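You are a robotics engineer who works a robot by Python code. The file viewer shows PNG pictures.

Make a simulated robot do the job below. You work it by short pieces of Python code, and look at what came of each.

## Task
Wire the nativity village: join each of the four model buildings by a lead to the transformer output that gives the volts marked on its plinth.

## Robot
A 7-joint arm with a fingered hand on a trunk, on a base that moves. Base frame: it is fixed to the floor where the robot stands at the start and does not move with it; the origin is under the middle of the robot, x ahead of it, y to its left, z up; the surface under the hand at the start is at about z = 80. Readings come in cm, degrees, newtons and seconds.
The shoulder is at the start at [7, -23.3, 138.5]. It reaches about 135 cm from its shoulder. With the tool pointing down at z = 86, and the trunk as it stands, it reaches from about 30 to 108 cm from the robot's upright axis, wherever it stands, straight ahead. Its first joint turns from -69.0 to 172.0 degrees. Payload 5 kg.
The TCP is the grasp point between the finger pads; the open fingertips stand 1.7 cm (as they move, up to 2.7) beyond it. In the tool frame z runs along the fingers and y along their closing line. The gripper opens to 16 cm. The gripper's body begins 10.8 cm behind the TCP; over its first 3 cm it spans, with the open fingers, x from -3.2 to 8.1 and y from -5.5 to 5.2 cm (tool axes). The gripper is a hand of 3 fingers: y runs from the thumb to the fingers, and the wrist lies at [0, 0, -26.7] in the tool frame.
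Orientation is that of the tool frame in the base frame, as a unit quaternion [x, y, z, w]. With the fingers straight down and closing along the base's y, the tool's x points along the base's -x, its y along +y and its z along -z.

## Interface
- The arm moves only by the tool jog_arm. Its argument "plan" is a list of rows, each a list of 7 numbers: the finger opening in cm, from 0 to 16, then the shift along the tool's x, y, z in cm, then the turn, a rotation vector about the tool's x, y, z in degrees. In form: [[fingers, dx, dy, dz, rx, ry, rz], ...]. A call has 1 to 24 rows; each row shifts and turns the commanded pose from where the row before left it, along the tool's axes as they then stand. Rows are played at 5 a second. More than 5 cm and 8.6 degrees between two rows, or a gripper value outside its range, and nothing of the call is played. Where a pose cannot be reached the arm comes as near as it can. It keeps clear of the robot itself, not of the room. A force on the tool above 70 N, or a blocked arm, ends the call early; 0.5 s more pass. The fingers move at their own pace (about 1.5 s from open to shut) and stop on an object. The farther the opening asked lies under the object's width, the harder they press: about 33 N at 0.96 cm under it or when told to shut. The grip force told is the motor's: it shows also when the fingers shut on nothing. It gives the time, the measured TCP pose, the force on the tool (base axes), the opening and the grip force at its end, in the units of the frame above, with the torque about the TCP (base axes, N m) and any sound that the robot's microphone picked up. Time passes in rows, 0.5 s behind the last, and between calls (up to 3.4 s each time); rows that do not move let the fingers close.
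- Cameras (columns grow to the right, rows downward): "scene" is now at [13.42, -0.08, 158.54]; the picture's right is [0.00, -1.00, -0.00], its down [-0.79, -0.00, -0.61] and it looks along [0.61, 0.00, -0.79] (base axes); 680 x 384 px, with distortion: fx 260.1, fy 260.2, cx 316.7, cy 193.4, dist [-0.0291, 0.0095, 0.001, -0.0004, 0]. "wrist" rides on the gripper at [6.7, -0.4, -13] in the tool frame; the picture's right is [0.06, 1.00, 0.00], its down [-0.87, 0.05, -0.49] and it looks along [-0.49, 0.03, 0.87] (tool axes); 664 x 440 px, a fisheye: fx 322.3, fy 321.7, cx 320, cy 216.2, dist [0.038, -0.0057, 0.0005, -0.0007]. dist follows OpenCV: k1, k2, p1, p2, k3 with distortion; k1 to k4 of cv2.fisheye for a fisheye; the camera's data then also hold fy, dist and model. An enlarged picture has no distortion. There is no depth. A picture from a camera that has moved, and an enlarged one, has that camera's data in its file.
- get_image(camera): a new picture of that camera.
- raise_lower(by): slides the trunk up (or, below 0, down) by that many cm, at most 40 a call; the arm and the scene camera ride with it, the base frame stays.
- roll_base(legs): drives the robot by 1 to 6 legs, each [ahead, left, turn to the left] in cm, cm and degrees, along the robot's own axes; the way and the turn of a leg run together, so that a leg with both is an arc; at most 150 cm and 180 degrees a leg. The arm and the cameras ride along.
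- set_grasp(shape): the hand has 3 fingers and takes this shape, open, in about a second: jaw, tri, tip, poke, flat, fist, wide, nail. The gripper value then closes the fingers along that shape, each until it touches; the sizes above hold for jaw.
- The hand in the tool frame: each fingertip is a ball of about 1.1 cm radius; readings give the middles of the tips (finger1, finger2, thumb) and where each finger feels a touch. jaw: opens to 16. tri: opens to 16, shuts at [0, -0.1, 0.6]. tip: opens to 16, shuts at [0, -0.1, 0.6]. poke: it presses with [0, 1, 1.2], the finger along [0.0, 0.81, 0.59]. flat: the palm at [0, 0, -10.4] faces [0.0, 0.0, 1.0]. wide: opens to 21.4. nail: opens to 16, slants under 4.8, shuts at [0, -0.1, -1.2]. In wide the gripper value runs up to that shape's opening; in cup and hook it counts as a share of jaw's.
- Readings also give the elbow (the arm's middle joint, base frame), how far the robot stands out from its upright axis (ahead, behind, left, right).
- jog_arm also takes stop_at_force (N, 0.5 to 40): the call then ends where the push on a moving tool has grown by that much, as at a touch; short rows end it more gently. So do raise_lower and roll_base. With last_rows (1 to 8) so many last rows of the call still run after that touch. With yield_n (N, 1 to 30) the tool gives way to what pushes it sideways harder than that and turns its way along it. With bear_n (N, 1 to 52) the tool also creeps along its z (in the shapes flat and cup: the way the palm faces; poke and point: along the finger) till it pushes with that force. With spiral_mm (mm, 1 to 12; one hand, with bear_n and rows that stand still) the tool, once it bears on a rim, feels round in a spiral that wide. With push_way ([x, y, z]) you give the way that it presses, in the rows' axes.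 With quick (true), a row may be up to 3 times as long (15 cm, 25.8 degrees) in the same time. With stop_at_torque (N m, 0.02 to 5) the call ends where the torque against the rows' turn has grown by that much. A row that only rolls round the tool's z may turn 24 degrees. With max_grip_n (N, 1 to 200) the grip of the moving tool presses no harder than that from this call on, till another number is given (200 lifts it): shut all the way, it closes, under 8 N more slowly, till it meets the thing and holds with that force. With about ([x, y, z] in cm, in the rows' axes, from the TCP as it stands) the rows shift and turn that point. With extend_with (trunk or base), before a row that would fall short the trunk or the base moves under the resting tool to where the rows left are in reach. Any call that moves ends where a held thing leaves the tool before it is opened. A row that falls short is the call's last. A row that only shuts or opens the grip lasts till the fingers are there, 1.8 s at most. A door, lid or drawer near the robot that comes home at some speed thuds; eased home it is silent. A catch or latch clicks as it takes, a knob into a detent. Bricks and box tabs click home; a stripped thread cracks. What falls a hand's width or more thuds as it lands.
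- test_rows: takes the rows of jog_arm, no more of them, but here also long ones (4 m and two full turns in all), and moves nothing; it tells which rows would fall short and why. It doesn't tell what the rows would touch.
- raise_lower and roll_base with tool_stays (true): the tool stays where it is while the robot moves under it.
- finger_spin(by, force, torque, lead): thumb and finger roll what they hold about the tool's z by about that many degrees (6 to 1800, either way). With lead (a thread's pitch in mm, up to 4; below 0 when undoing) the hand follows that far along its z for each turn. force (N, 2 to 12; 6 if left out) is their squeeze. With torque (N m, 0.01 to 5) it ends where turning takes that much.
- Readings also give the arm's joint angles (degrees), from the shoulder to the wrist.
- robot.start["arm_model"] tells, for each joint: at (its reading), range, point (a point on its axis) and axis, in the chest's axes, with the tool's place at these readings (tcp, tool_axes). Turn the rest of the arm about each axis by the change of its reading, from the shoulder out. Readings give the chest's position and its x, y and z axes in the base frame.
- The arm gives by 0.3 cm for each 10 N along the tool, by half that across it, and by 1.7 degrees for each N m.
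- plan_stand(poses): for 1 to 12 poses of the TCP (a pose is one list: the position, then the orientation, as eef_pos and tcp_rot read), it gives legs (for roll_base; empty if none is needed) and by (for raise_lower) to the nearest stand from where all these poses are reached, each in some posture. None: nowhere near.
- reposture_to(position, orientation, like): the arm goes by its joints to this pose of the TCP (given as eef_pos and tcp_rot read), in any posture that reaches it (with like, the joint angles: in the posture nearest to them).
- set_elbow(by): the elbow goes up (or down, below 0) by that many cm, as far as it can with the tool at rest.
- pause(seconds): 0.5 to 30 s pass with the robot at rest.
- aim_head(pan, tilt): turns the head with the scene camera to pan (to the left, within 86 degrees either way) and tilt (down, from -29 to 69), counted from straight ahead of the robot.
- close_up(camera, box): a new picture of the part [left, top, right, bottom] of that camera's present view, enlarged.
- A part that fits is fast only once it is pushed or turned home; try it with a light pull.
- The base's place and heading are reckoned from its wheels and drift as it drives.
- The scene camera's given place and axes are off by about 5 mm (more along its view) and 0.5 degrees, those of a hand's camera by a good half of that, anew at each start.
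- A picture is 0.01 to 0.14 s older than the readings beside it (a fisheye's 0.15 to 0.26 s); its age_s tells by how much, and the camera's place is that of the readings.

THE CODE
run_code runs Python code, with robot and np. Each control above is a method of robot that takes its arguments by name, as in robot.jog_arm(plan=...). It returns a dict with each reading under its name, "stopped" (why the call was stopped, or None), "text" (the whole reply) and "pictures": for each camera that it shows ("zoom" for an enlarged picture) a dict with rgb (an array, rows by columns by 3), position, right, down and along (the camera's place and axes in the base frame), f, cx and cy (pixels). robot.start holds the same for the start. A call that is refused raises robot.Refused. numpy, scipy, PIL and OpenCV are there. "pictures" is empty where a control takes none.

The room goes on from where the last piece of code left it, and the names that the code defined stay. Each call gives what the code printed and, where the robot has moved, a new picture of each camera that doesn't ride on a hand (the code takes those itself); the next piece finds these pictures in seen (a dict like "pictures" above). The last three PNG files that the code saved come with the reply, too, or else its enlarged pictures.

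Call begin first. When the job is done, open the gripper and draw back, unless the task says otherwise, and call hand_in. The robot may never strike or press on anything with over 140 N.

Request:
begin()

```text
The code runs in /workdir/runs/start0.
t: 0.0
eef_pos: [52.12, 27.14, 113.6]
tcp_rot: [0.001, 1.0, -0.001, -0.001]
contact_force: [-0.4, 0.1, 0.1]
wrist_torque: [-0.01, -0.01, -0.02]
finger_gap: 15.99
grasp_force: 0.0
shape: jaw
fingertips: [[1.49, 9.02, 0.69], [-1.49, 8.99, 0.77], [-0.01, -9.22, 0.6]]
joint angles: [105.8, -5.1, -91.1, 106.1, -83.2, 14.3, 112.0]
elbow: [60.59, -14.32, 153.53]
trunk travel left (down, up): [-77.5, 16.5]
robot x, y, heading: [0.02, -0.04, 0.1]
stands out: [70.2, 28.0, 37.4, 30.9]
chest position: [0.68, -0.13, 138.46]
chest axes: [[1.0, 0.0, -0.0044], [0.0, 1.0, 0.0006], [0.0044, -0.0006, 1.0]]
head pan, tilt: [0.1, 52.1]
at 0 s; pictures: scene
```

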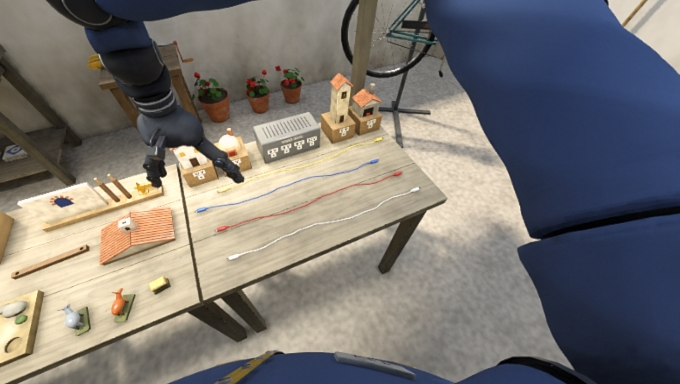

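```python
from PIL import Image
import json
print({k:(v if k!='pictures' else None) for k,v in robot.start.items() if k not in('text',)})
def save(p,name,scale=1):
    im=Image.fromarray(np.asarray(p['rgb']).astype(np.uint8))
    if scale!=1: im=im.resize((int(im.width*scale),int(im.height*scale)),Image.LANCZOS)
    im.save(name)
r=robot.close_up(camera='scene',box=[160,60,400,200])
print(r['pictures'].keys(), {k:v for k,v in r['pictures']['zoom'].items() if k!='rgb'}, r['pictures']['zoom']['rgb'].shape)
save(r['pictures']['zoom'],'a.png')
r=robot.close_up(camera='scene',box=[180,120,440,280])
save(r['pictures']['zoom'],'b.png')
r=robot.get_image(camera='wrist')
save(r['pictures']['wrist'],'c.png')
print({k:v for k,v in r['pictures']['wrist'].items() if k!='rgb'})
```

```text
{'stopped': None, 't': 0.0, 'eef_pos': [52.12, 27.14, 113.6], 'tcp_rot': [0.001, 1.0, -0.001, -0.001], 'contact_force': [-0.4, 0.1, 0.1], 'wrist_torque': [-0.01, -0.01, -0.02], 'finger_gap': 15.99, 'grasp_force': 0.0, 'shape': 'jaw', 'fingertips': [[1.49, 9.02, 0.69], [-1.49, 8.99, 0.77], [-0.01, -9.22, 0.6]], 'joint angles': [105.8, -5.1, -91.1, 106.1, -83.2, 14.3, 112.0], 'elbow': [60.59, -14.32, 153.53], 'trunk travel left (down, up)': [-77.5, 16.5], 'robot x, y, heading': [0.02, -0.04, 0.1], 'stands out': [70.2, 28.0, 37.4, 30.9], 'chest position': [0.68, -0.13, 138.46], 'chest axes': [[1.0, 0.0, -0.0044], [0.0, 1.0, 0.0006], [0.0044, -0.0006, 1.0]], 'head pan, tilt': [0.1, 52.1], 'pictures': None, 'arm_model': {'at': [105.84, -5.1, -91.08, 106.15, -83.18, 14.26, 111.96], 'range': [[-66.0, 170.0], [-23.0, 147.0], [-147.0, 147.0], [2.0, 144.0], [-84.0, 84.0], [-115.0, 115.0], [-172.0, 172.0]], 'point': [[6.39, -14.45, 0.09], [6.39, -23.24, 0.1], [22.51, -21.74, 4.75], [59.83, -14.49, 15.43], [48.65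, 26.41, 11.37], [50.88, 27.27, 2.25], [50.92, 27.26, -3.25]], 'axis': [[0.0, -1.0, 0.0006], [0.2772, -0.0006, -0.9608], [0.957, 0.0891, 0.276], [-0.2787, 0.0193, 0.9602], [0.897, 0.3625, 0.2531], [-0.3738, 0.9275, -0.0036], [0.0078, -0.0007, -1.0]], 'slides': [False, False, False, False, False, False, False], 'tcp': [51.09, 27.25, -24.42], 'tool_axes': [[-1.0, 0.0001, -0.0078], [0.0001, 1.0, -0.0007], [0.0078, -0.0007, -1.0]]}}
dict_keys(['zoom']) {'position': array([ 1.3420e+01, -8.0000e-02,  1.5854e+02]), 'right': array([ 1.5e-03, -1.0e+00, -6.0e-04]), 'down': array([-0.792 , -0.0009, -0.6106]), 'along': array([ 0.6106,  0.0014, -0.792 ]), 'f': 703.8, 'cx': 441.2, 'cy': 367.0, 'age_s': 0.104} (385, 680, 3)
{'position': array([ 45.54,  26.65, 126.48]), 'right': array([-6.240e-02,  9.981e-01,  8.000e-04]), 'down': array([0.8695, 0.0539, 0.4909]), 'along': array([ 0.4899,  0.0314, -0.8712]), 'f': 322.3, 'cx': 320.0, 'cy': 216.2, 'fy': 321.7, 'dist': array([ 0.038 , -0.0057,  0.0005, -0.0007]), 'model': 'fisheye', 'age_s': 0.195}
at 0 s; pictures: a.png, b.png, c.png
```

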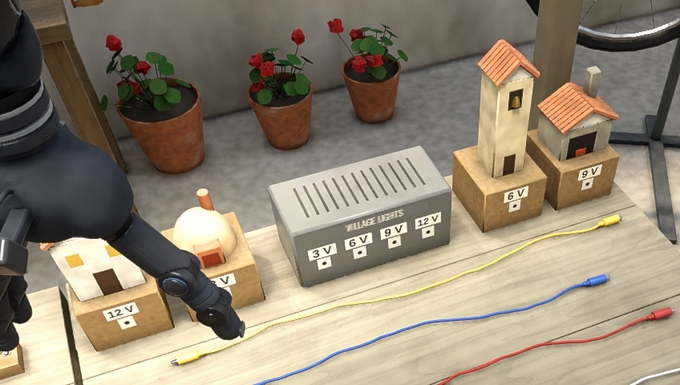

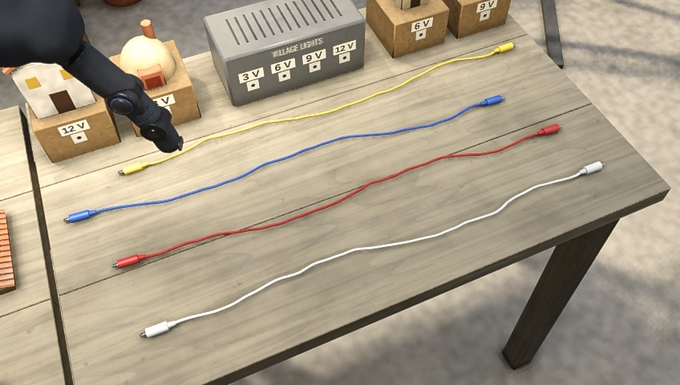

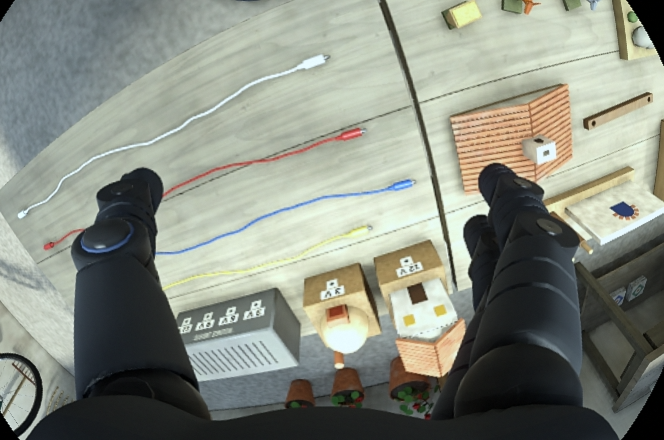

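```python
import cv2
from scipy.spatial.transform import Rotation as Rot
np.set_printoptions(precision=2,suppress=True,linewidth=160)
def ray(p,u,v):
    f=p['f']; fy=p.get('fy',f)
    K=np.array([[f,0,p['cx']],[0,fy,p['cy']],[0,0,1.]])
    pt=np.array([[[u,v]]],float)
    if p.get('dist') is not None and len(p['dist']):
        if p.get('model')=='fisheye':
            x,y=cv2.fisheye.undistortPoints(pt,K,np.array(p['dist'],float))[0,0]
        else:
            x,y=cv2.undistortPoints(pt,K,np.array(p['dist'],float))[0,0]
    else:
        x,y=(u-p['cx'])/f,(v-p['cy'])/fy
    d=np.array(p['right'])*x+np.array(p['down'])*y+np.array(p['along'])
    return np.array(p['position'],float),d/np.linalg.norm(d)
def onz(p,u,v,z):
    o,d=ray(p,u,v); return o+d*(z-o[2])/d[2]
def proj(p,X):
    X=np.array(X,float)-np.array(p['position'])
    c=np.array([X@p['right'],X@p['down'],X@p['along']])
    f=p['f']; fy=p.get('fy',f)
    K=np.array([[f,0,p['cx']],[0,fy,p['cy']],[0,0,1.]])
    if p.get('dist') is not None and len(p['dist']):
        if p.get('model')=='fisheye':
            return cv2.fisheye.projectPoints(c.reshape(1,1,3),np.zeros(3),np.zeros(3),K,np.array(p['dist'],float))[0][0,0]
        return cv2.projectPoints(c.reshape(1,1,3),np.zeros(3),np.zeros(3),K,np.array(p['dist'],float))[0][0,0]
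    return np.array([f*c[0]/c[2]+p['cx'],fy*c[1]/c[2]+p['cy']])
def tri(obs):
    A=np.zeros((3,3));b=np.zeros(3);rs=[]
    for p,u,v in obs:
        o,d=ray(p,u,v);M=np.eye(3)-np.outer(d,d);A+=M;b+=M@o;rs.append((o,M))
    X=np.linalg.solve(A,b)
    return X,[round(float(np.linalg.norm(M@(X-o))),2) for o,M in rs]
def zoom(cam,box,name=None,scale=1):
    r=robot.close_up(camera=cam,box=[int(b) for b in box]);p=r['pictures']['zoom']
    if name: save(p,name,scale)
    return p
def shot(cam,name=None,scale=1):
    r=robot.get_image(camera=cam);p=r['pictures'][cam]
    if name: save(p,name,scale)
    return p
S0=robot.start['pictures']['scene']
print({k:v for k,v in S0.items() if k!='rgb'})
W0=shot('wrist')
Z1=zoom('scene',[245,105,335,175],'a.png',1.5)
Z2=zoom('wrist',[290,200,460,320],'b.png',1.5)
Z3=zoom('wrist',[280,40,440,200],'c.png',1.5)
for n,(u,v) in dict(wl=(234,257),wr=(415,189),rl=(222,229),rr=(397,174),bl=(202,210),br=(374,162),yl=(222,191),yr=(379,140),c1=(446,200),c2=(203,301)).items():
    print(n,onz(S0,u,v,80))
print(tri([(S0,234,257),(W0,314,62)]),tri([(S0,222,229),(W0,352,133)]),tri([(S0,202,210),(W0,402,185)]))
```

```text
{'position': array([ 13.42,  -0.08, 158.54]), 'right': array([ 0., -1., -0.]), 'down': array([-0.79, -0.  , -0.61]), 'along': array([ 0.61,  0.  , -0.79]), 'f': 260.1, 'cx': 316.7, 'cy': 193.4, 'fy': 260.2, 'dist': array([-0.03,  0.01,  0.  , -0.  ,  0.  ]), 'model': 'radial', 'age_s': 0.104}
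wl [48.12 26.64 80.  ]
wr [ 76.18 -38.08  80.  ]
rl [58.4  32.81 80.  ]
rr [ 83.96 -32.52  80.  ]
bl [66.3  41.94 80.  ]
br [ 90.71 -24.06  80.  ]
yl [75.12 36.56 80.  ]
yr [104.67 -28.23  80.  ]
c1 [ 70.92 -48.64  80.  ]
c2 [34.44 33.08 80.  ]
(array([47.27, 26.  , 81.9 ]), [0.01, 0.01]) (array([56.69, 31.72, 82.81]), [0.13, 0.13]) (array([63.38, 39.71, 84.26]), [0.07, 0.07])
at 0 s; pictures: a.png, b.png, c.png
```

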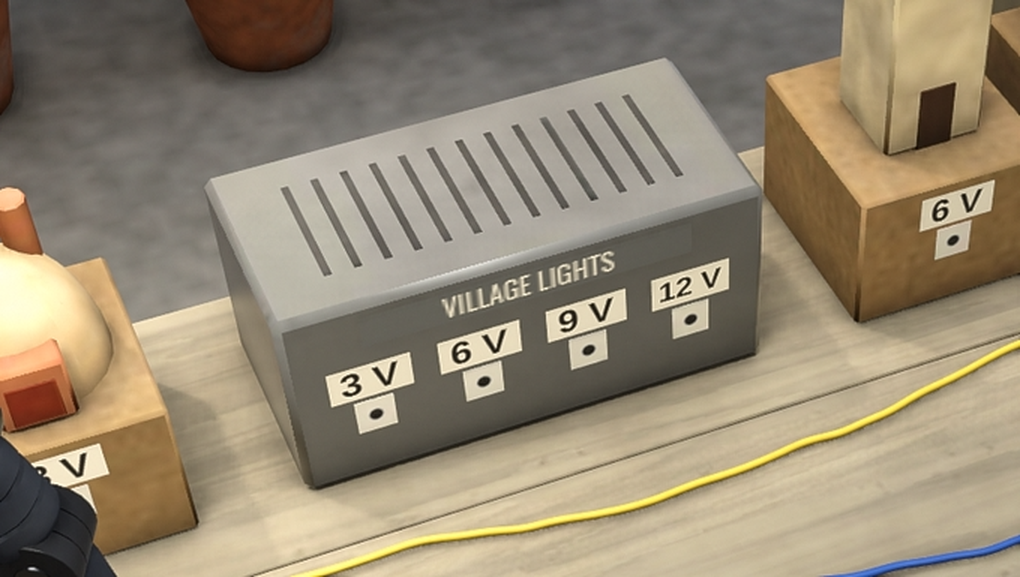

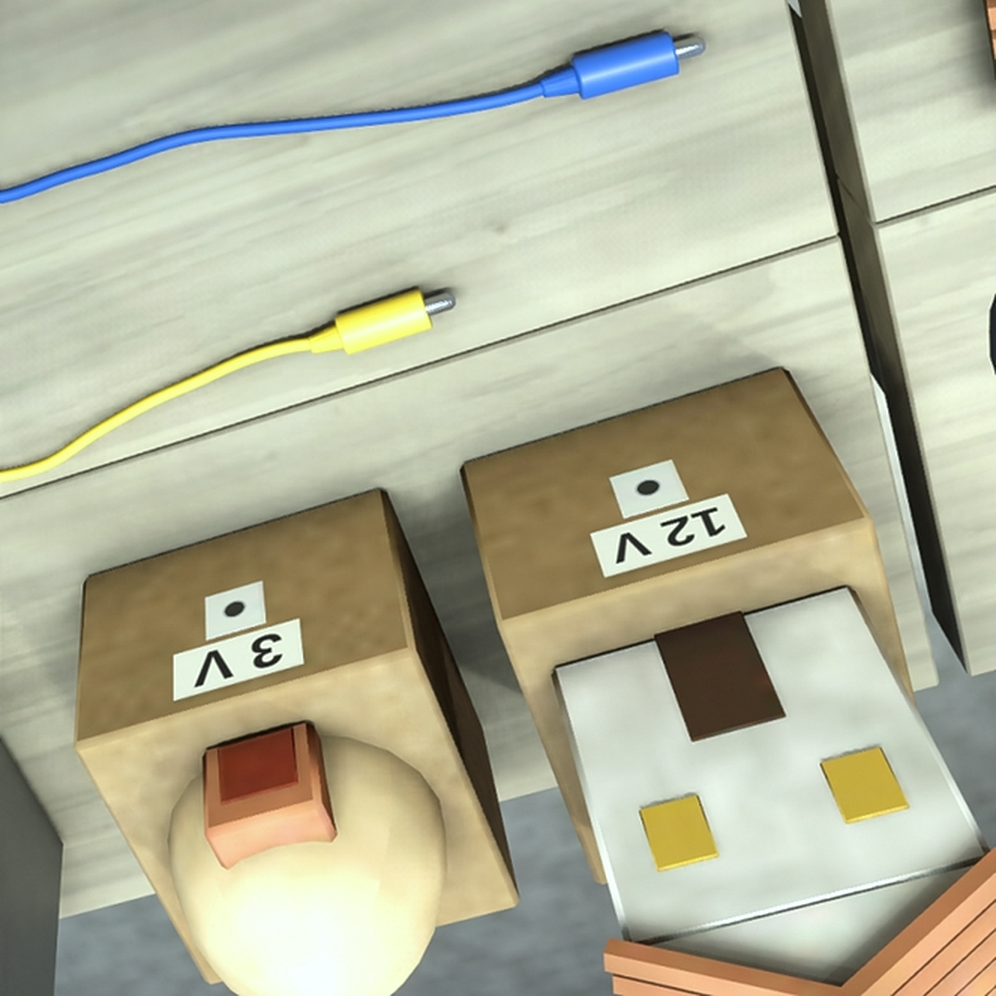

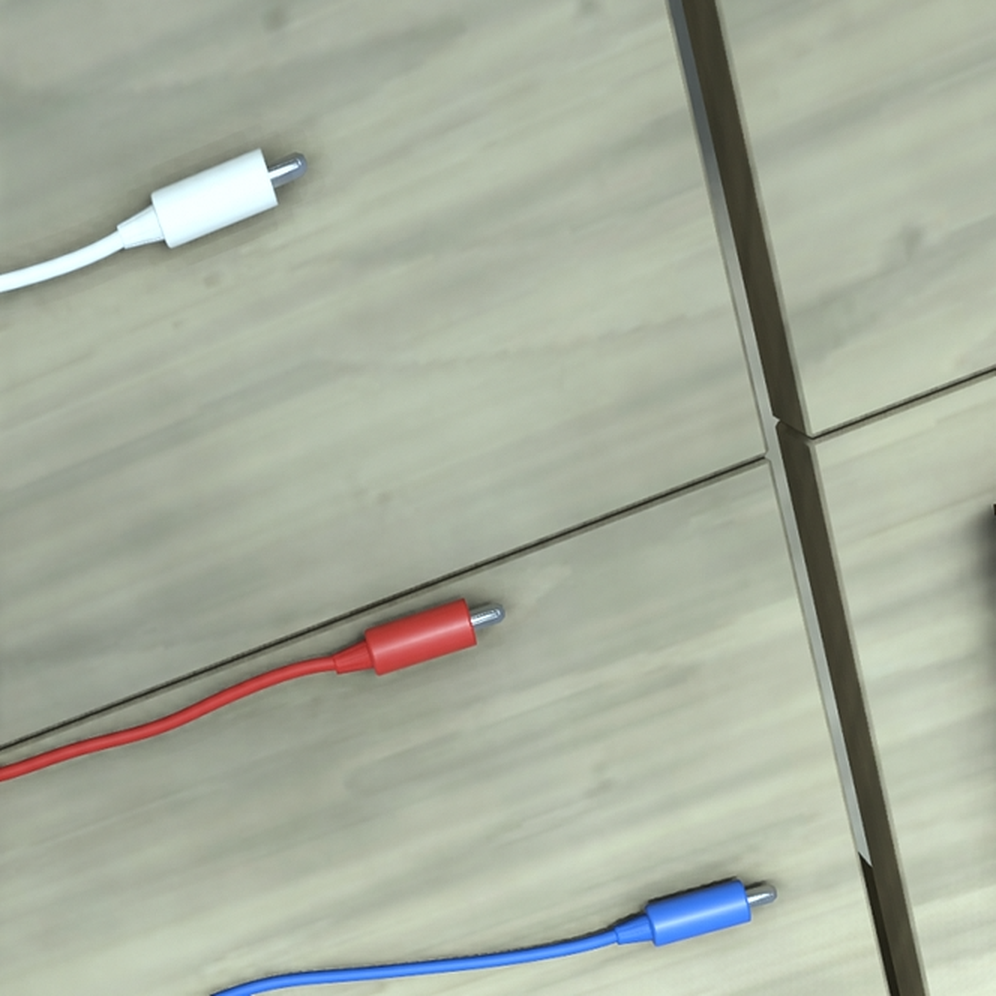

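```python
ims=[]
for sh in ['tri','tip','nail']:
    r=robot.set_grasp(shape=sh)
    for g in [4,1.4]:
        r=robot.jog_arm(plan=[[g,0,0,0,0,0,0]]*2)
        print(sh,g,r['finger_gap'],r['fingertips'])
    p=shot('wrist'); ims.append(p['rgb'])
    z=zoom('scene',[110,100,250,200]); ims.append(cv2.resize(z['rgb'],(664,440)))
print(r['text'])
Image.fromarray(np.vstack([np.hstack(ims[0:2]),np.hstack(ims[2:4]),np.hstack(ims[4:6])])).save('a.png')
```

```text
tri 4 3.94 [[1.54, 2.91, 0.63], [-1.53, 2.98, 0.62], [0.01, -3.13, 0.46]]
tri 1.4 1.33 [[1.51, 1.74, 0.57], [-1.4, 1.76, 0.68], [0.04, -1.91, 0.48]]
tip 4 3.85 [[1.5, 3.0, 0.55], [-1.52, 2.99, 0.63], [-0.01, -3.17, 0.47]]
tip 1.4 1.45 [[1.54, 1.7, 0.58], [-1.53, 1.79, 0.56], [-0.07, -1.95, 0.4]]
nail 4 3.96 [[1.55, 3.05, -1.15], [-1.53, 2.96, -1.18], [-0.05, -3.21, -1.35]]
nail 1.4 1.23 [[1.5, 1.73, -1.14], [-1.46, 1.69, -1.17], [0.03, -1.82, -1.3]]
t: 16.1
eef_pos: [51.92, 27.12, 113.72]
tcp_rot: [0.001, 1.0, 0.0, -0.001]
contact_force: [0.2, 0.5, 0.4]
mean force: [-0.22, 0.13, -0.01]
wrist_torque: [0.0, 0.01, 0.01]
finger_gap: 1.23
grasp_force: 0.0
shape: nail
fingertips: [[1.5, 1.73, -1.14], [-1.46, 1.69, -1.17], [0.03, -1.82, -1.3]]
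joint angles: [105.9, -5.2, -90.9, 106.2, -83.2, 14.4, 112.1]
elbow: [60.69, -14.37, 153.55]
joints allow a turn about the tool's z of: [60.0, -290.0]
trunk travel left (down, up): [-77.5, 16.5]
robot x, y, heading: [0.02, -0.04, 0.1]
stands out: [70.2, 28.0, 35.3, 30.9]
chest position: [0.68, -0.13, 138.46]
chest axes: [[1.0, 0.0, -0.0044], [0.0, 1.0, 0.0006], [0.0044, -0.0006, 1.0]]
head pan, tilt: [0.1, 52.1]
at 16 s; pictures: scene, a.png
```

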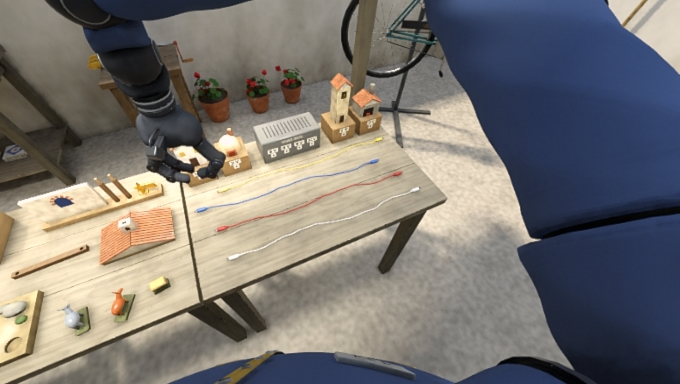

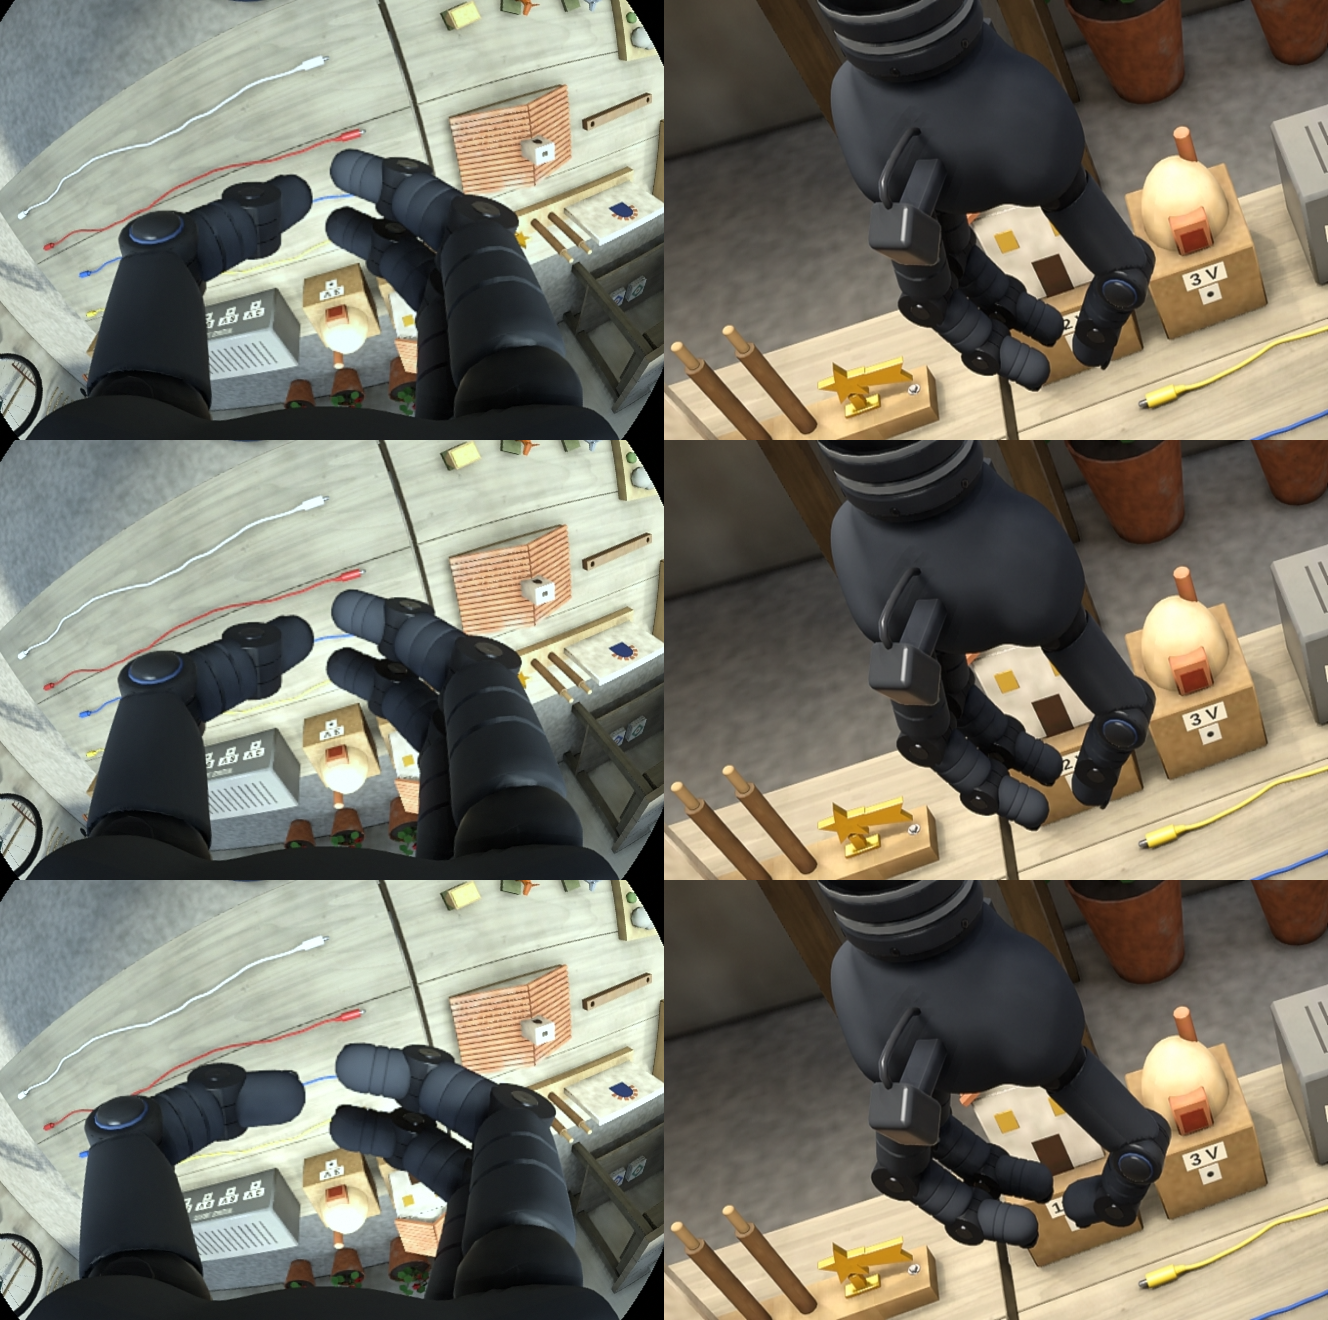

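```python
r=robot.set_grasp(shape='jaw')
def P(p,u,v,z,s=1.5): return onz(p,u/s,v/s,z)
for z in (80.7,82):
    a,b,c,d=[P(Z3,u,v,z) for u,v in [(120,237),(160,220),(270,178),(305,162)]]
    print(z,'relief',np.linalg.norm(a-b),'body',np.linalg.norm(b-c),'pin',np.linalg.norm(c-d),'dia',np.linalg.norm(P(Z3,261,149,z)-P(Z3,277,206,z)))
e1=onz(S0,203,301,80);e2=onz(S0,446,200,80);print(np.degrees(np.arctan2(*(e1-e2)[[1,0]]))-90)
r=robot.roll_base(legs=[[0,0,24]])
print(r['text'])
```

```text
80.7 relief 1.0353094339009938 body 2.7685412728689136 pin 0.8868569083112523 dia 1.2525899348984448
82 relief 1.0059100834407209 body 2.6899238929054032 pin 0.8616731166816148 dia 1.2170205396304712
24.054175640265285
t: 18.8
eef_pos: [37.05, 45.49, 113.76]
tcp_rot: [-0.202, 0.979, 0.0, -0.001]
contact_force: [0.2, 0.8, 0.4]
wrist_torque: [0.02, 0.0, 0.0]
finger_gap: 15.94
grasp_force: 0.1
shape: jaw
fingertips: [[1.56, 9.15, 0.66], [-1.51, 9.15, 0.6], [-0.01, -9.25, 0.47]]
joint angles: [105.9, -5.2, -91.0, 106.2, -83.2, 14.3, 112.1]
elbow: [61.17, 10.58, 153.88]
trunk travel left (down, up): [-77.5, 16.5]
robot x, y, heading: [0.18, 0.18, 23.5]
stands out: [70.2, 28.0, 37.4, 31.0]
chest position: [0.61, 0.03, 138.43]
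chest axes: [[0.918, 0.3965, -0.0044], [-0.3965, 0.9181, 0.001], [0.0044, 0.0008, 1.0]]
head pan, tilt: [0.1, 52.1]
at 19 s; pictures: scene
```

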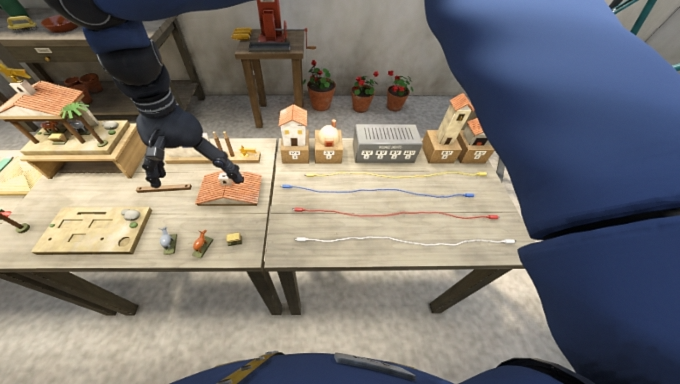

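```python
from scipy.optimize import least_squares
AM=robot.start['arm_model']
TH=np.radians(24.0)
RT=Rot.from_euler('z',TH).as_matrix()
def B(t): return RT@np.array(t,float)      # table frame -> base
def T(b): return RT.T@np.array(b,float)
RD=np.array([[-1,0,0],[0,1,0],[0,0,-1.]])
def ori(yaw=0,pitch=0,roll=0):
    # yaw: heading of tool -x in table frame; pitch>0: wrist leans back toward tool +x; roll about heading
    return RT@Rot.from_euler('z',yaw,degrees=True).as_matrix()@Rot.from_euler('x',roll,degrees=True).as_matrix()@Rot.from_euler('y',-pitch,degrees=True).as_matrix()@RD
print(T(ori(0,30)[:,2]))
def fk(q):
    R=np.eye(3);t=np.zeros(3);pts=[]
    for i in range(7):
        a=np.array(AM['axis'][i]);a=a/np.linalg.norm(a);p=np.array(AM['point'][i])
        pts.append(R@p+t)
        Ri=Rot.from_rotvec(a*np.radians(q[i]-AM['at'][i])).as_matrix()
        t=t+R@(p-Ri@p);R=R@Ri
    return R@np.array(AM['tcp'])+t,R@np.array(AM['tool_axes']).T,np.array(pts)
LO=np.array(AM['range'])[:,0];HI=np.array(AM['range'])[:,1]
def ik(pos,R,chest,Rc,q0,w=0.003):
    pl=Rc.T@(pos-chest);Rl=Rc.T@R
    def f(q):
        p,Rr,_=fk(q)
        return np.r_[p-pl,Rot.from_matrix(Rr@Rl.T).as_rotvec()*40,w*(q-q0)]
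    s=least_squares(f,np.clip(q0,LO+3.1,HI-3.1),bounds=(LO+3,HI-3))
    return s.x,np.linalg.norm(s.fun[:6]),T(Rc@fk(s.x)[2][3]+chest)
S1=seen['scene']
pts=dict(wl=(302,239),wr=(508,241),rl=(299,210),rr=(493,217),bl=(287,186),br=(470,195),yl=(310,174),yr=(482,174))
PL={k:T(onz(S1,*v,80.6)) for k,v in pts.items()};print(PL)
for k,v in dict(h=(296,163),d=(329,163),t0=(356,163),t1=(416,163),tw=(444,163),st=(476,163),e=(265,270),e2=(520,268)).items(): print(k,T(onz(S1,*v,80)))
chest=np.array(r['chest position']);Rc=np.array(r['chest axes']).T
rng=np.random.default_rng(0)
for name,pos,yaw in [('house',(88,8,85),0),('tr',(88,-28,85),0),('stable',(88,-62,85),0),('yl',PL['yl'],90),('wl',PL['wl'],90),('yr',PL['yr'],-90),('wr',PL['wr'],-90)]:
    for q0 in ([20,10,0,90,0,-90,0],[60,30,-45,80,-45,-45,60],[105,0,-90,100,-80,14,110]):
        q,e,el=ik(B(pos),ori(yaw),chest,Rc,np.array(q0,float))
        print(name,q.round(0),round(e,2),el.round(0))
```

```text
[ 0.5   0.   -0.87]
{'wl': array([54.36,  4.26, 80.6 ]), 'wr': array([ 52.73, -64.86,  80.6 ]), 'rl': array([66.01,  5.63, 80.6 ]), 'rr': array([ 62.24, -63.78,  80.6 ]), 'bl': array([77.24, 10.63, 80.6 ]), 'br': array([ 72.16, -59.1 ,  80.6 ]), 'yl': array([83.37,  1.76, 80.6 ]), 'yr': array([ 82.79, -68.07,  80.6 ])}
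h [90.15  7.69 80.  ]
d [90.   -6.15 80.  ]
t0 [ 89.9  -17.49  80.  ]
t1 [ 89.71 -42.83  80.  ]
tw [ 89.64 -54.77  80.  ]
st [ 89.57 -68.53  80.  ]
e [44.02 15.56 80.  ]
e2 [ 43.58 -64.88  80.  ]
house [  36.  -17.   -8.   72.  -24. -112.  -52.] 0.0 [41. -7. 97.]
house [ 80.   5. -94.  60. -81.  -7.  54.] 0.0 [ 62. -25. 128.]
house [  91.    2. -118.   65.  -65.   13.   65.] 0.0 [ 63. -23. 138.]
tr [  31.    1.    2.   83.   -0. -112.  -93.] 2.23 [ 39. -25.  93.]
tr [ 78.  34. -89.  73. -81.  -8.  38.] 0.0 [ 54. -52. 128.]
tr [  94.   31. -121.   77.  -62.    9.   47.] 0.0 [ 56. -50. 140.]
stable [  42.   13.   33.   64.  -42. -111.  -84.] 0.0 [ 46. -38. 100.]
stable [ 75.  47. -82.  52. -81.  -6.   3.] 0.0 [ 46. -62. 128.]
stable [  97.   43. -135.   61.  -56.   23.   23.] 0.0 [ 49. -60. 141.]
yl [  33.   -3.  -32.   78.   42. -112.  169.] 1.62 [ 40. -19.  93.]
yl [ 75.  13. -91.  71. -81. -13. -33.] 0.0 [ 60. -33. 124.]
yl [  99.    2. -139.   79.  -43.   18.  -10.] 0.0 [ 63. -24. 145.]
wl [  15.   13.  -54.  113.   64. -112.  169.] 10.08 [ 23. -34.  85.]
wl [  75.   17. -101.  112.  -81.  -19.    4.] 0.0 [ 59. -37. 124.]
wl [  92.   11. -122.  114.  -60.  -11.    9.] 0.0 [ 62. -31. 138.]
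yr [  34.   17.   27.   68.   -8. -106.  -24.] 0.0 [ 39. -42.  96.]
yr [ 65.  52. -70.  53. -81. -12.  87.] 0.0 [ 41. -66. 124.]
yr [  83.   52. -110.   59.  -66.    9.   99.] 0.0 [ 43. -66. 133.]
wr [   7.    6.   41.  109.   -0. -112.  -42.] 4.93 [ 16. -32.  84.]
wr [ 38.  81. -59. 104. -72. -12. 109.] 0.0 [ 15. -79. 130.]
wr [  84.   82. -111.  105.  -64.   -8.  111.] 0.0 [ 17. -79. 136.]
at 19 s; pictures: none, as the robot has not moved
```

```python
ST={'r':r,'g':16.0}
def upd(r): ST['r']=r; return r
def cur():
    r=ST['r']; return np.array(r['eef_pos'],float),Rot.from_quat(r['tcp_rot']).as_matrix()
def rows_to(p0,R0,p1,R1,g,step=3.0,astep=6.0):
    rv=Rot.from_matrix(R0.T@R1).as_rotvec()
    n=int(max(1,np.ceil(np.linalg.norm(p1-p0)/step),np.ceil(np.degrees(np.linalg.norm(rv))/astep)))
    rows=[];R=R0.copy()
    for i in range(n):
        d=R.T@((p1-p0)/n)
        rows.append([float(g)]+[float(x) for x in d]+[float(x) for x in np.degrees(rv/n)])
        R=R@Rot.from_rotvec(rv/n).as_matrix()
    return rows
def ypr(R):
    e=Rot.from_matrix(RT.T@R@RD.T).as_euler('ZXY',degrees=True); return np.array([e[0],-e[2],e[1]])
def rep(tag=''):
    r=ST['r'];p,R=cur()
    print(tag,'t',r['t'],'pos',T(p),'ypr',ypr(R).round(1),'F',T(r.get('mean force',r['contact_force'])).round(1),'gap',r['finger_gap'],'gf',r['grasp_force'],'q',np.round(r['joint angles']).astype(int).tolist(),'STOP:'+str(r['stopped']) if r['stopped'] else '')
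def go(pos=None,R=None,g=None,step=3.0,astep=6.0,quiet=False,**kw):
    p0,R0=cur()
    p1=p0 if pos is None else B(pos); R1=R0 if R is None else R
    if g is not None: ST['g']=g
    rows=rows_to(p0,R0,p1,R1,ST['g'],step,astep)
    for i in range(0,len(rows),24):
        r=upd(robot.jog_arm(plan=rows[i:i+24],**kw))
        if r['stopped']: break
    if not quiet or r['stopped']: rep()
    return r
SV=[]
def sv(tag):
    robot.pause(seconds=0.5)
    p=shot('wrist'); SV.append((tag,p,cur())); return p
go((66,5,104),ori(0,25))
p=sv('a'); save(p,'a.png',1.5)
print(ST['r']['text'])
```

```text
t 21.4 pos [ 66.11   5.19 103.6 ] ypr [ 0.1 25.   0.2] F [ 0.4  0.1 -0.7] gap 15.94 gf 0.2 q [113, 10, -118, 123, -67, -17, 110] 
t: 21.4
eef_pos: [58.28, 31.63, 103.6]
tcp_rot: [-0.203, 0.955, 0.047, 0.211]
contact_force: [0.3, 0.2, -0.7]
wrist_torque: [0.03, 0.02, 0.03]
finger_gap: 15.94
grasp_force: 0.2
shape: jaw
fingertips: [[1.46, 8.97, 0.75], [-1.5, 9.09, 0.62], [-0.01, -9.25, 0.47]]
joint angles: [113.1, 9.6, -117.5, 123.2, -66.8, -16.8, 110.1]
elbow: [65.93, -3.54, 158.8]
joints allow a turn about the tool's z of: [60.0, -290.0]
trunk travel left (down, up): [-77.5, 16.5]
robot x, y, heading: [0.18, 0.18, 23.4]
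stands out: [69.1, 28.0, 28.0, 39.2]
chest position: [0.56, 0.0, 138.43]
chest axes: [[0.9185, 0.3955, -0.0044], [-0.3955, 0.9185, 0.0016], [0.0047, 0.0003, 1.0]]
head pan, tilt: [0.1, 52.1]
at 22 s; pictures: scene, a.png
```

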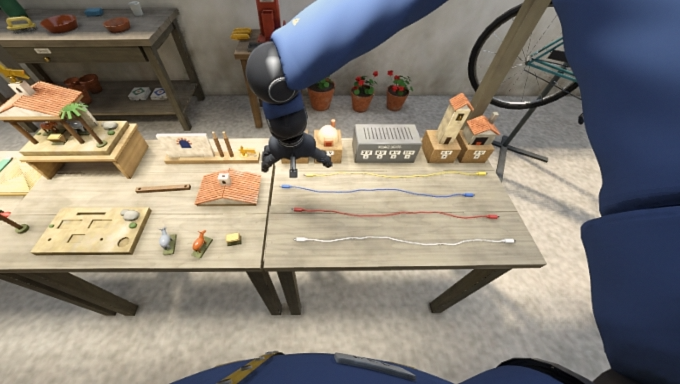

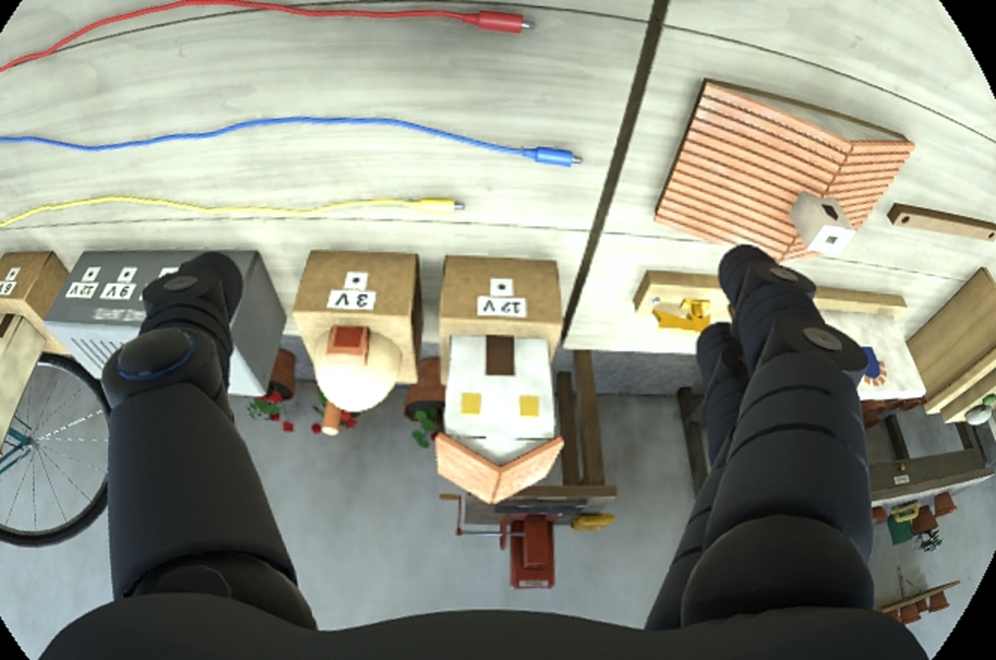

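```python
Zs=zoom('scene',[345,110,505,185],'a.png',2)
def onn(p,u,v,n):
    o,d=ray(p,u,v);o=T(o);d=T(d);return o+d*(n-o[0])/d[0]
print(onn(p,501/1.5,286/1.5,90),onn(p,356/1.5,281/1.5,90))
print(Zs['rgb'].shape)
```

```text
[90.    7.83 82.35] [90.   -6.18 82.61]
(385, 680, 3)
at 22 s; pictures: a.png
```

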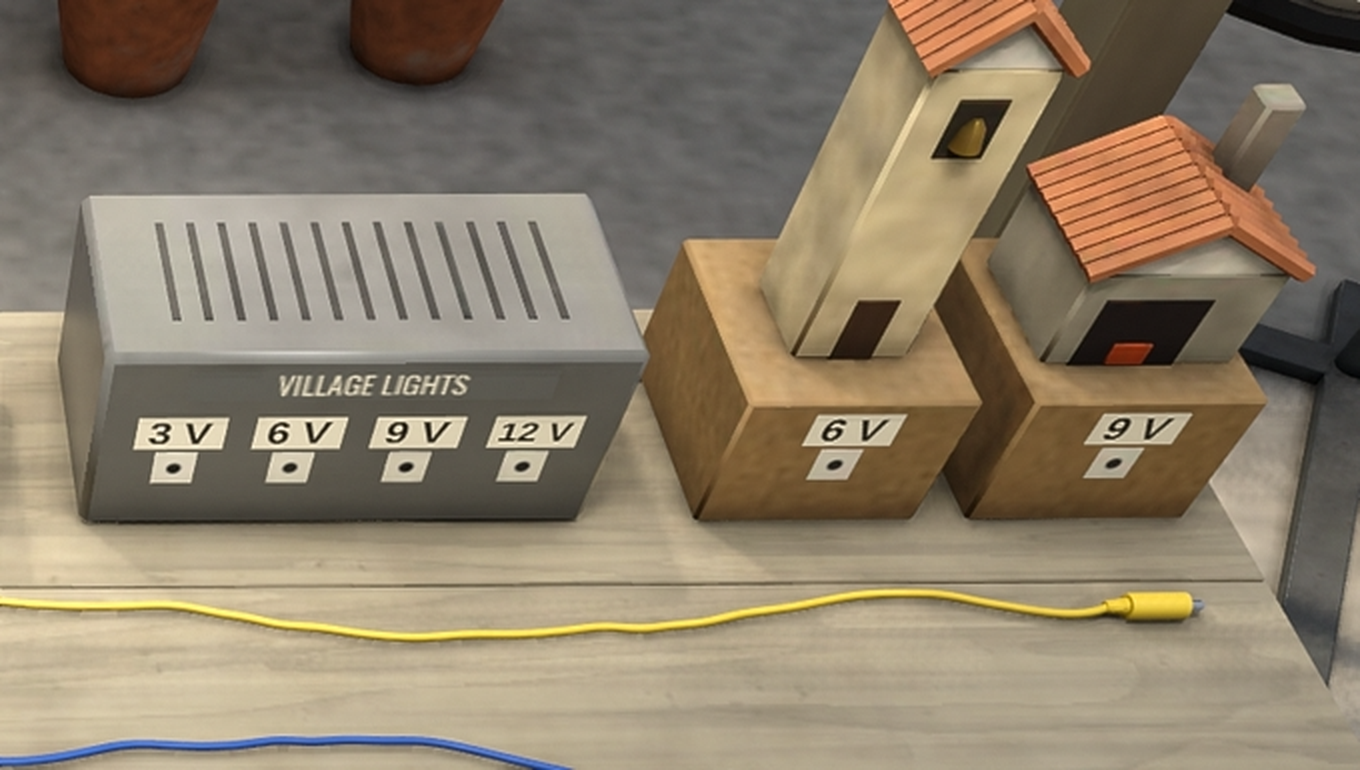

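```python
from scipy import ndimage as ndi
SO={k:onn(Zs,u/2,v/2,89.8) for k,(u,v) in dict(T3=(173,468),T6=(289,467),T9=(405,467),T12=(522,466),B6=(834,464),B9=(1113,463)).items()}
SO['B12']=np.array([90,7.8,84.]);SO['B3']=np.array([90,-6.1,84.])
print(SO)
def holes(p):
    g=cv2.GaussianBlur(np.asarray(p['rgb']).astype(np.float32).mean(2),(0,0),1.0)
    out=[]
    hi=np.percentile(g,99.0)
    for th in (0.55,):
        m=g<th*hi
        lab,n=ndi.label(m)
        for i,s in enumerate(ndi.find_objects(lab)):
            mm=(lab[s]==i+1);a=mm.sum()
            if a<25 or a>6000: continue
            if s[0].start==0 or s[1].start==0 or s[0].stop==g.shape[0] or s[1].stop==g.shape[1]: continue
            ys,xs=np.nonzero(mm);C=np.cov(np.vstack([xs,ys]));ev=np.linalg.eigvalsh(C)
            fill=a/(4*np.pi*np.sqrt(max(ev[0]*ev[1],1e-6)))
            if fill>0.96 and ev[1]/ev[0]<9: out.append((xs.mean()+s[1].start,ys.mean()+s[0].start,a,fill))
    return out
OB=[]
def look_sock(keys,half=55,tol=2.5):
    upd(robot.pause(seconds=0.6))
    w=shot('wrist');ims=[]
    for k in keys:
        u,v=proj(w,B(SO[k]))
        if not(half<u<664-half and half<v<440-half): continue
        z=zoom('wrist',[u-half,v-half,u+half,v+half])
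        hs=holes(z);uu=proj(z,B(SO[k]))
        im=np.ascontiguousarray(z['rgb']).copy()
        cv2.drawMarker(im,tuple(int(a) for a in uu),(0,255,0),cv2.MARKER_CROSS,15)
        if hs:
            h=min(hs,key=lambda h:np.hypot(h[0]-uu[0],h[1]-uu[1]))
            X=onn(z,h[0],h[1],SO[k][0])
            if np.linalg.norm(X-SO[k])<tol:
                OB.append((k,{a:b for a,b in z.items() if a!='rgb'},h[0],h[1],cur()))
                cv2.circle(im,(int(h[0]),int(h[1])),3,(255,0,0),-1)
        cv2.putText(im,k,(5,40),0,1.4,(255,0,0),3)
        ims.append(cv2.resize(im,(260,260)))
    return ims
def mosaic(ims,name,n=5):
    ims=list(ims)
    while len(ims)%n: ims.append(np.zeros_like(ims[0]))
    Image.fromarray(np.vstack([np.hstack(ims[i:i+n]) for i in range(0,len(ims),n)])).save(name)
ims=look_sock(['B12','B3'])
go((76,1,92),ori(0,25));ims+=look_sock(['B12','B3'])
go((76,-14,96),ori(0,15));ims+=look_sock(['B3','T3'])
go((76,-30,92),ori(0,25));ims+=look_sock(['T3','T6','T9','T12'])
mosaic(ims,'a.png')
shot('wrist','b.png',1.5)
for k,z,u,v,_ in OB: print(k,onn(z,u,v,90))
```

```text
{'T3': array([ 89.8 , -21.2 ,  83.64]), 'T6': array([ 89.8 , -26.89,  83.64]), 'T9': array([ 89.8 , -32.59,  83.57]), 'T12': array([ 89.8 , -38.33,  83.56]), 'B6': array([ 89.8 , -53.69,  83.5 ]), 'B9': array([ 89.8 , -67.47,  83.4 ]), 'B12': array([90. ,  7.8, 84. ]), 'B3': array([90. , -6.1, 84. ])}
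 t 24.8 pos [75.98  1.01 92.33] ypr [-0.1 25.1 -0.4] F [ 0.   0.5 -0.5] gap 15.94 gf 0.1 q [104, 13, -124, 110, -58, -23, 94] 
 t 27.2 pos [ 75.59 -14.17  96.23] ypr [ 0.3 15.1  0. ] F [ 1.1  0.6 -0.5] gap 15.94 gf 0.0 q [107, 30, -123, 113, -59, -10, 78] 
 t 29.6 pos [ 76.14 -29.9   91.97] ypr [-0.3 24.6  0.3] F [-0.  -0.3 -1.2] gap 15.94 gf 0.1 q [101, 50, -123, 117, -53, -26, 60] 
B12 [90.    7.91 82.49]
B3 [90.   -6.18 82.56]
B12 [90.    8.33 82.67]
B3 [90.   -6.04 82.73]
B3 [90.   -5.07 82.38]
T3 [ 90.   -21.08  82.45]
T3 [ 90.   -20.11  82.92]
T6 [ 90.   -26.03  82.94]
T9 [ 90.   -31.92  82.97]
T12 [ 90.   -37.81  83.01]
at 30 s; pictures: scene, a.png, b.png
```

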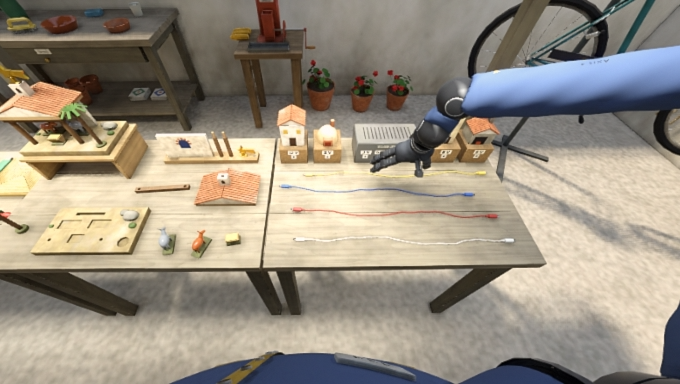

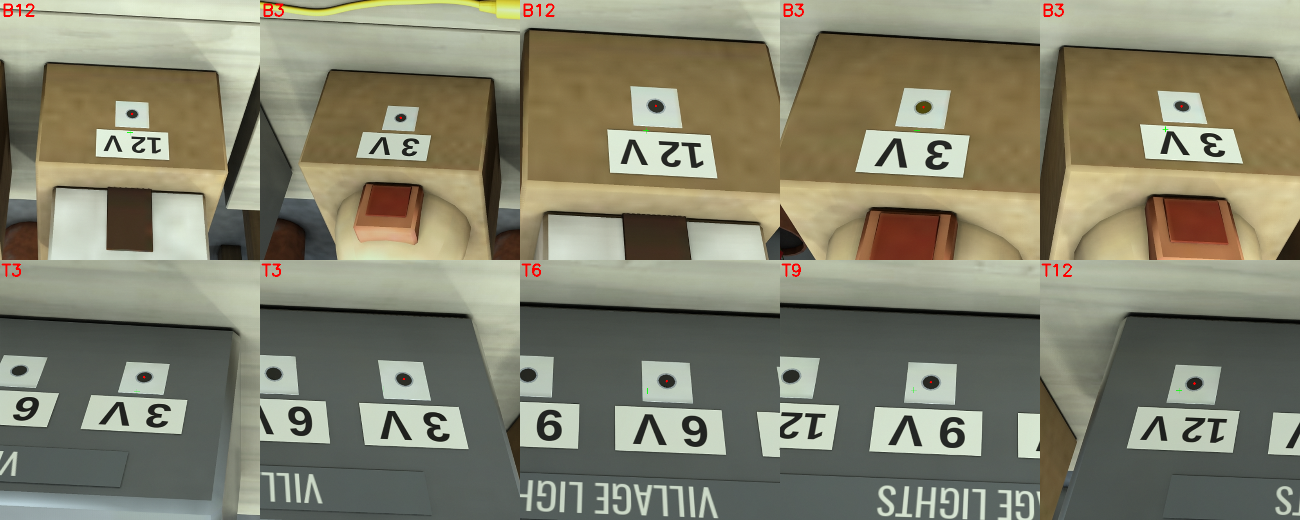

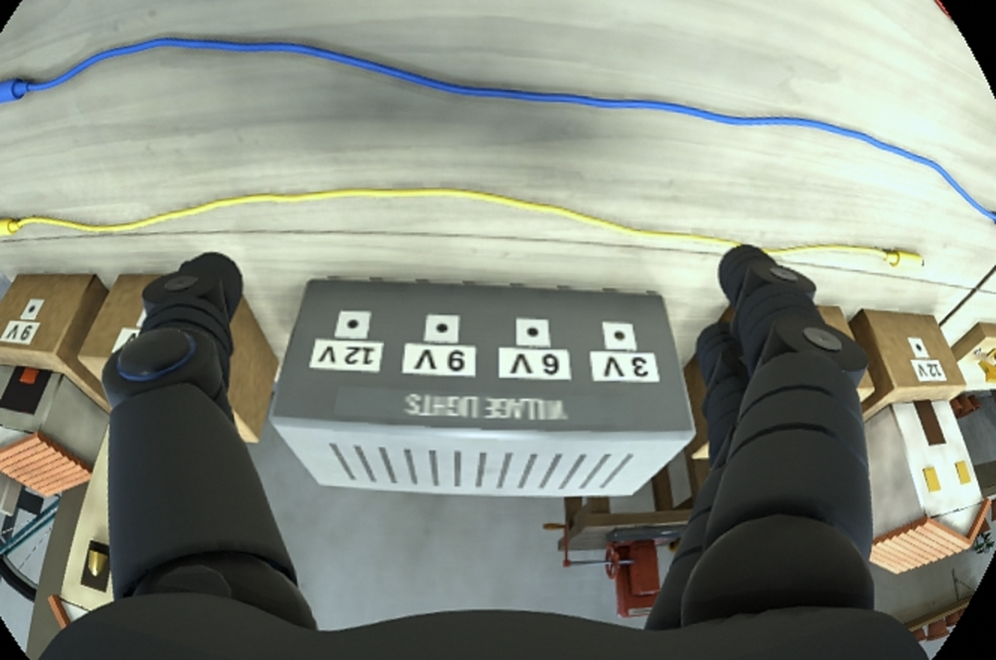

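```python
for k in SO: SO[k]=SO[k]+np.array([-1.3,0.3,0.3])
go((76,-45,94),ori(0,15));ims=look_sock(['T12','T9','B6'])
go((76,-60,92),ori(0,25));ims+=look_sock(['B6','B9'])
WR1=shot('wrist','b.png',1.5)
go((76,-68,97),ori(20,10));ims+=look_sock(['B6','B9','T12'])
go((76,-50,97),ori(-25,15));ims+=look_sock(['B6','B9'])
go((76,-24,97),ori(-25,10));ims+=look_sock(['T3','T6','T9','T12'])
mosaic(ims,'a.png')
for k in SO:
    o=[(z,u,v) for kk,z,u,v,_ in OB if kk==k]
    X,res=tri(o);print(k,T(X),res)
```

```text
t 32.0 pos [ 75.89 -44.91  93.64] ypr [ 0.1 15.4 -0.1] F [-0.1 -0.1 -0.1] gap 15.94 gf 0.1 q [106, 60, -124, 108, -58, -10, 45] 
 t 34.3 pos [ 76.16 -60.02  92.32] ypr [ 0.2 24.8 -0.1] F [-0.3  0.   0.6] gap 15.94 gf 0.1 q [100, 74, -119, 103, -48, -13, 24] 
 t 36.4 pos [ 75.98 -68.16  96.88] ypr [19.8 10.5  0.2] F [-0.3 -1.3  0.2] gap 15.94 gf 0.1 q [107, 70, -120, 87, -65, 7, -3] 
 t 39.7 pos [ 76.34 -49.86  97.06] ypr [-24.9  15.1   0.1] F [0.4 0.6 0. ] gap 15.94 gf 0.0 q [102, 61, -115, 106, -69, -12, 67] 
 t 42.7 pos [ 75.8  -24.07  96.97] ypr [-25.3  10.   -0. ] F [ 0.  -0.7  0.5] gap 15.94 gf 0.1 q [102, 39, -115, 110, -71, -7, 93] 
T3 [ 88.36 -20.75  84.02] [0.11, 0.05, 0.14]
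T6 [ 88.05 -26.33  84.28] [0.04, 0.04]
T9 [ 88.68 -31.99  83.83] [0.16, 0.17, 0.2]
T12 [ 88.67 -37.58  83.87] [0.16, 0.15, 0.2]
B6 [ 88.81 -52.61  83.94] [0.05, 0.05, 0.04, 0.05]
B9 [ 88.86 -66.    83.95] [0.03, 0.02, 0.01]
B12 [88.08  7.74 84.09] [0.02, 0.02]
B3 [88.5  -5.67 83.85] [0.05, 0.04, 0.05]
at 43 s; pictures: scene, b.png, a.png
```

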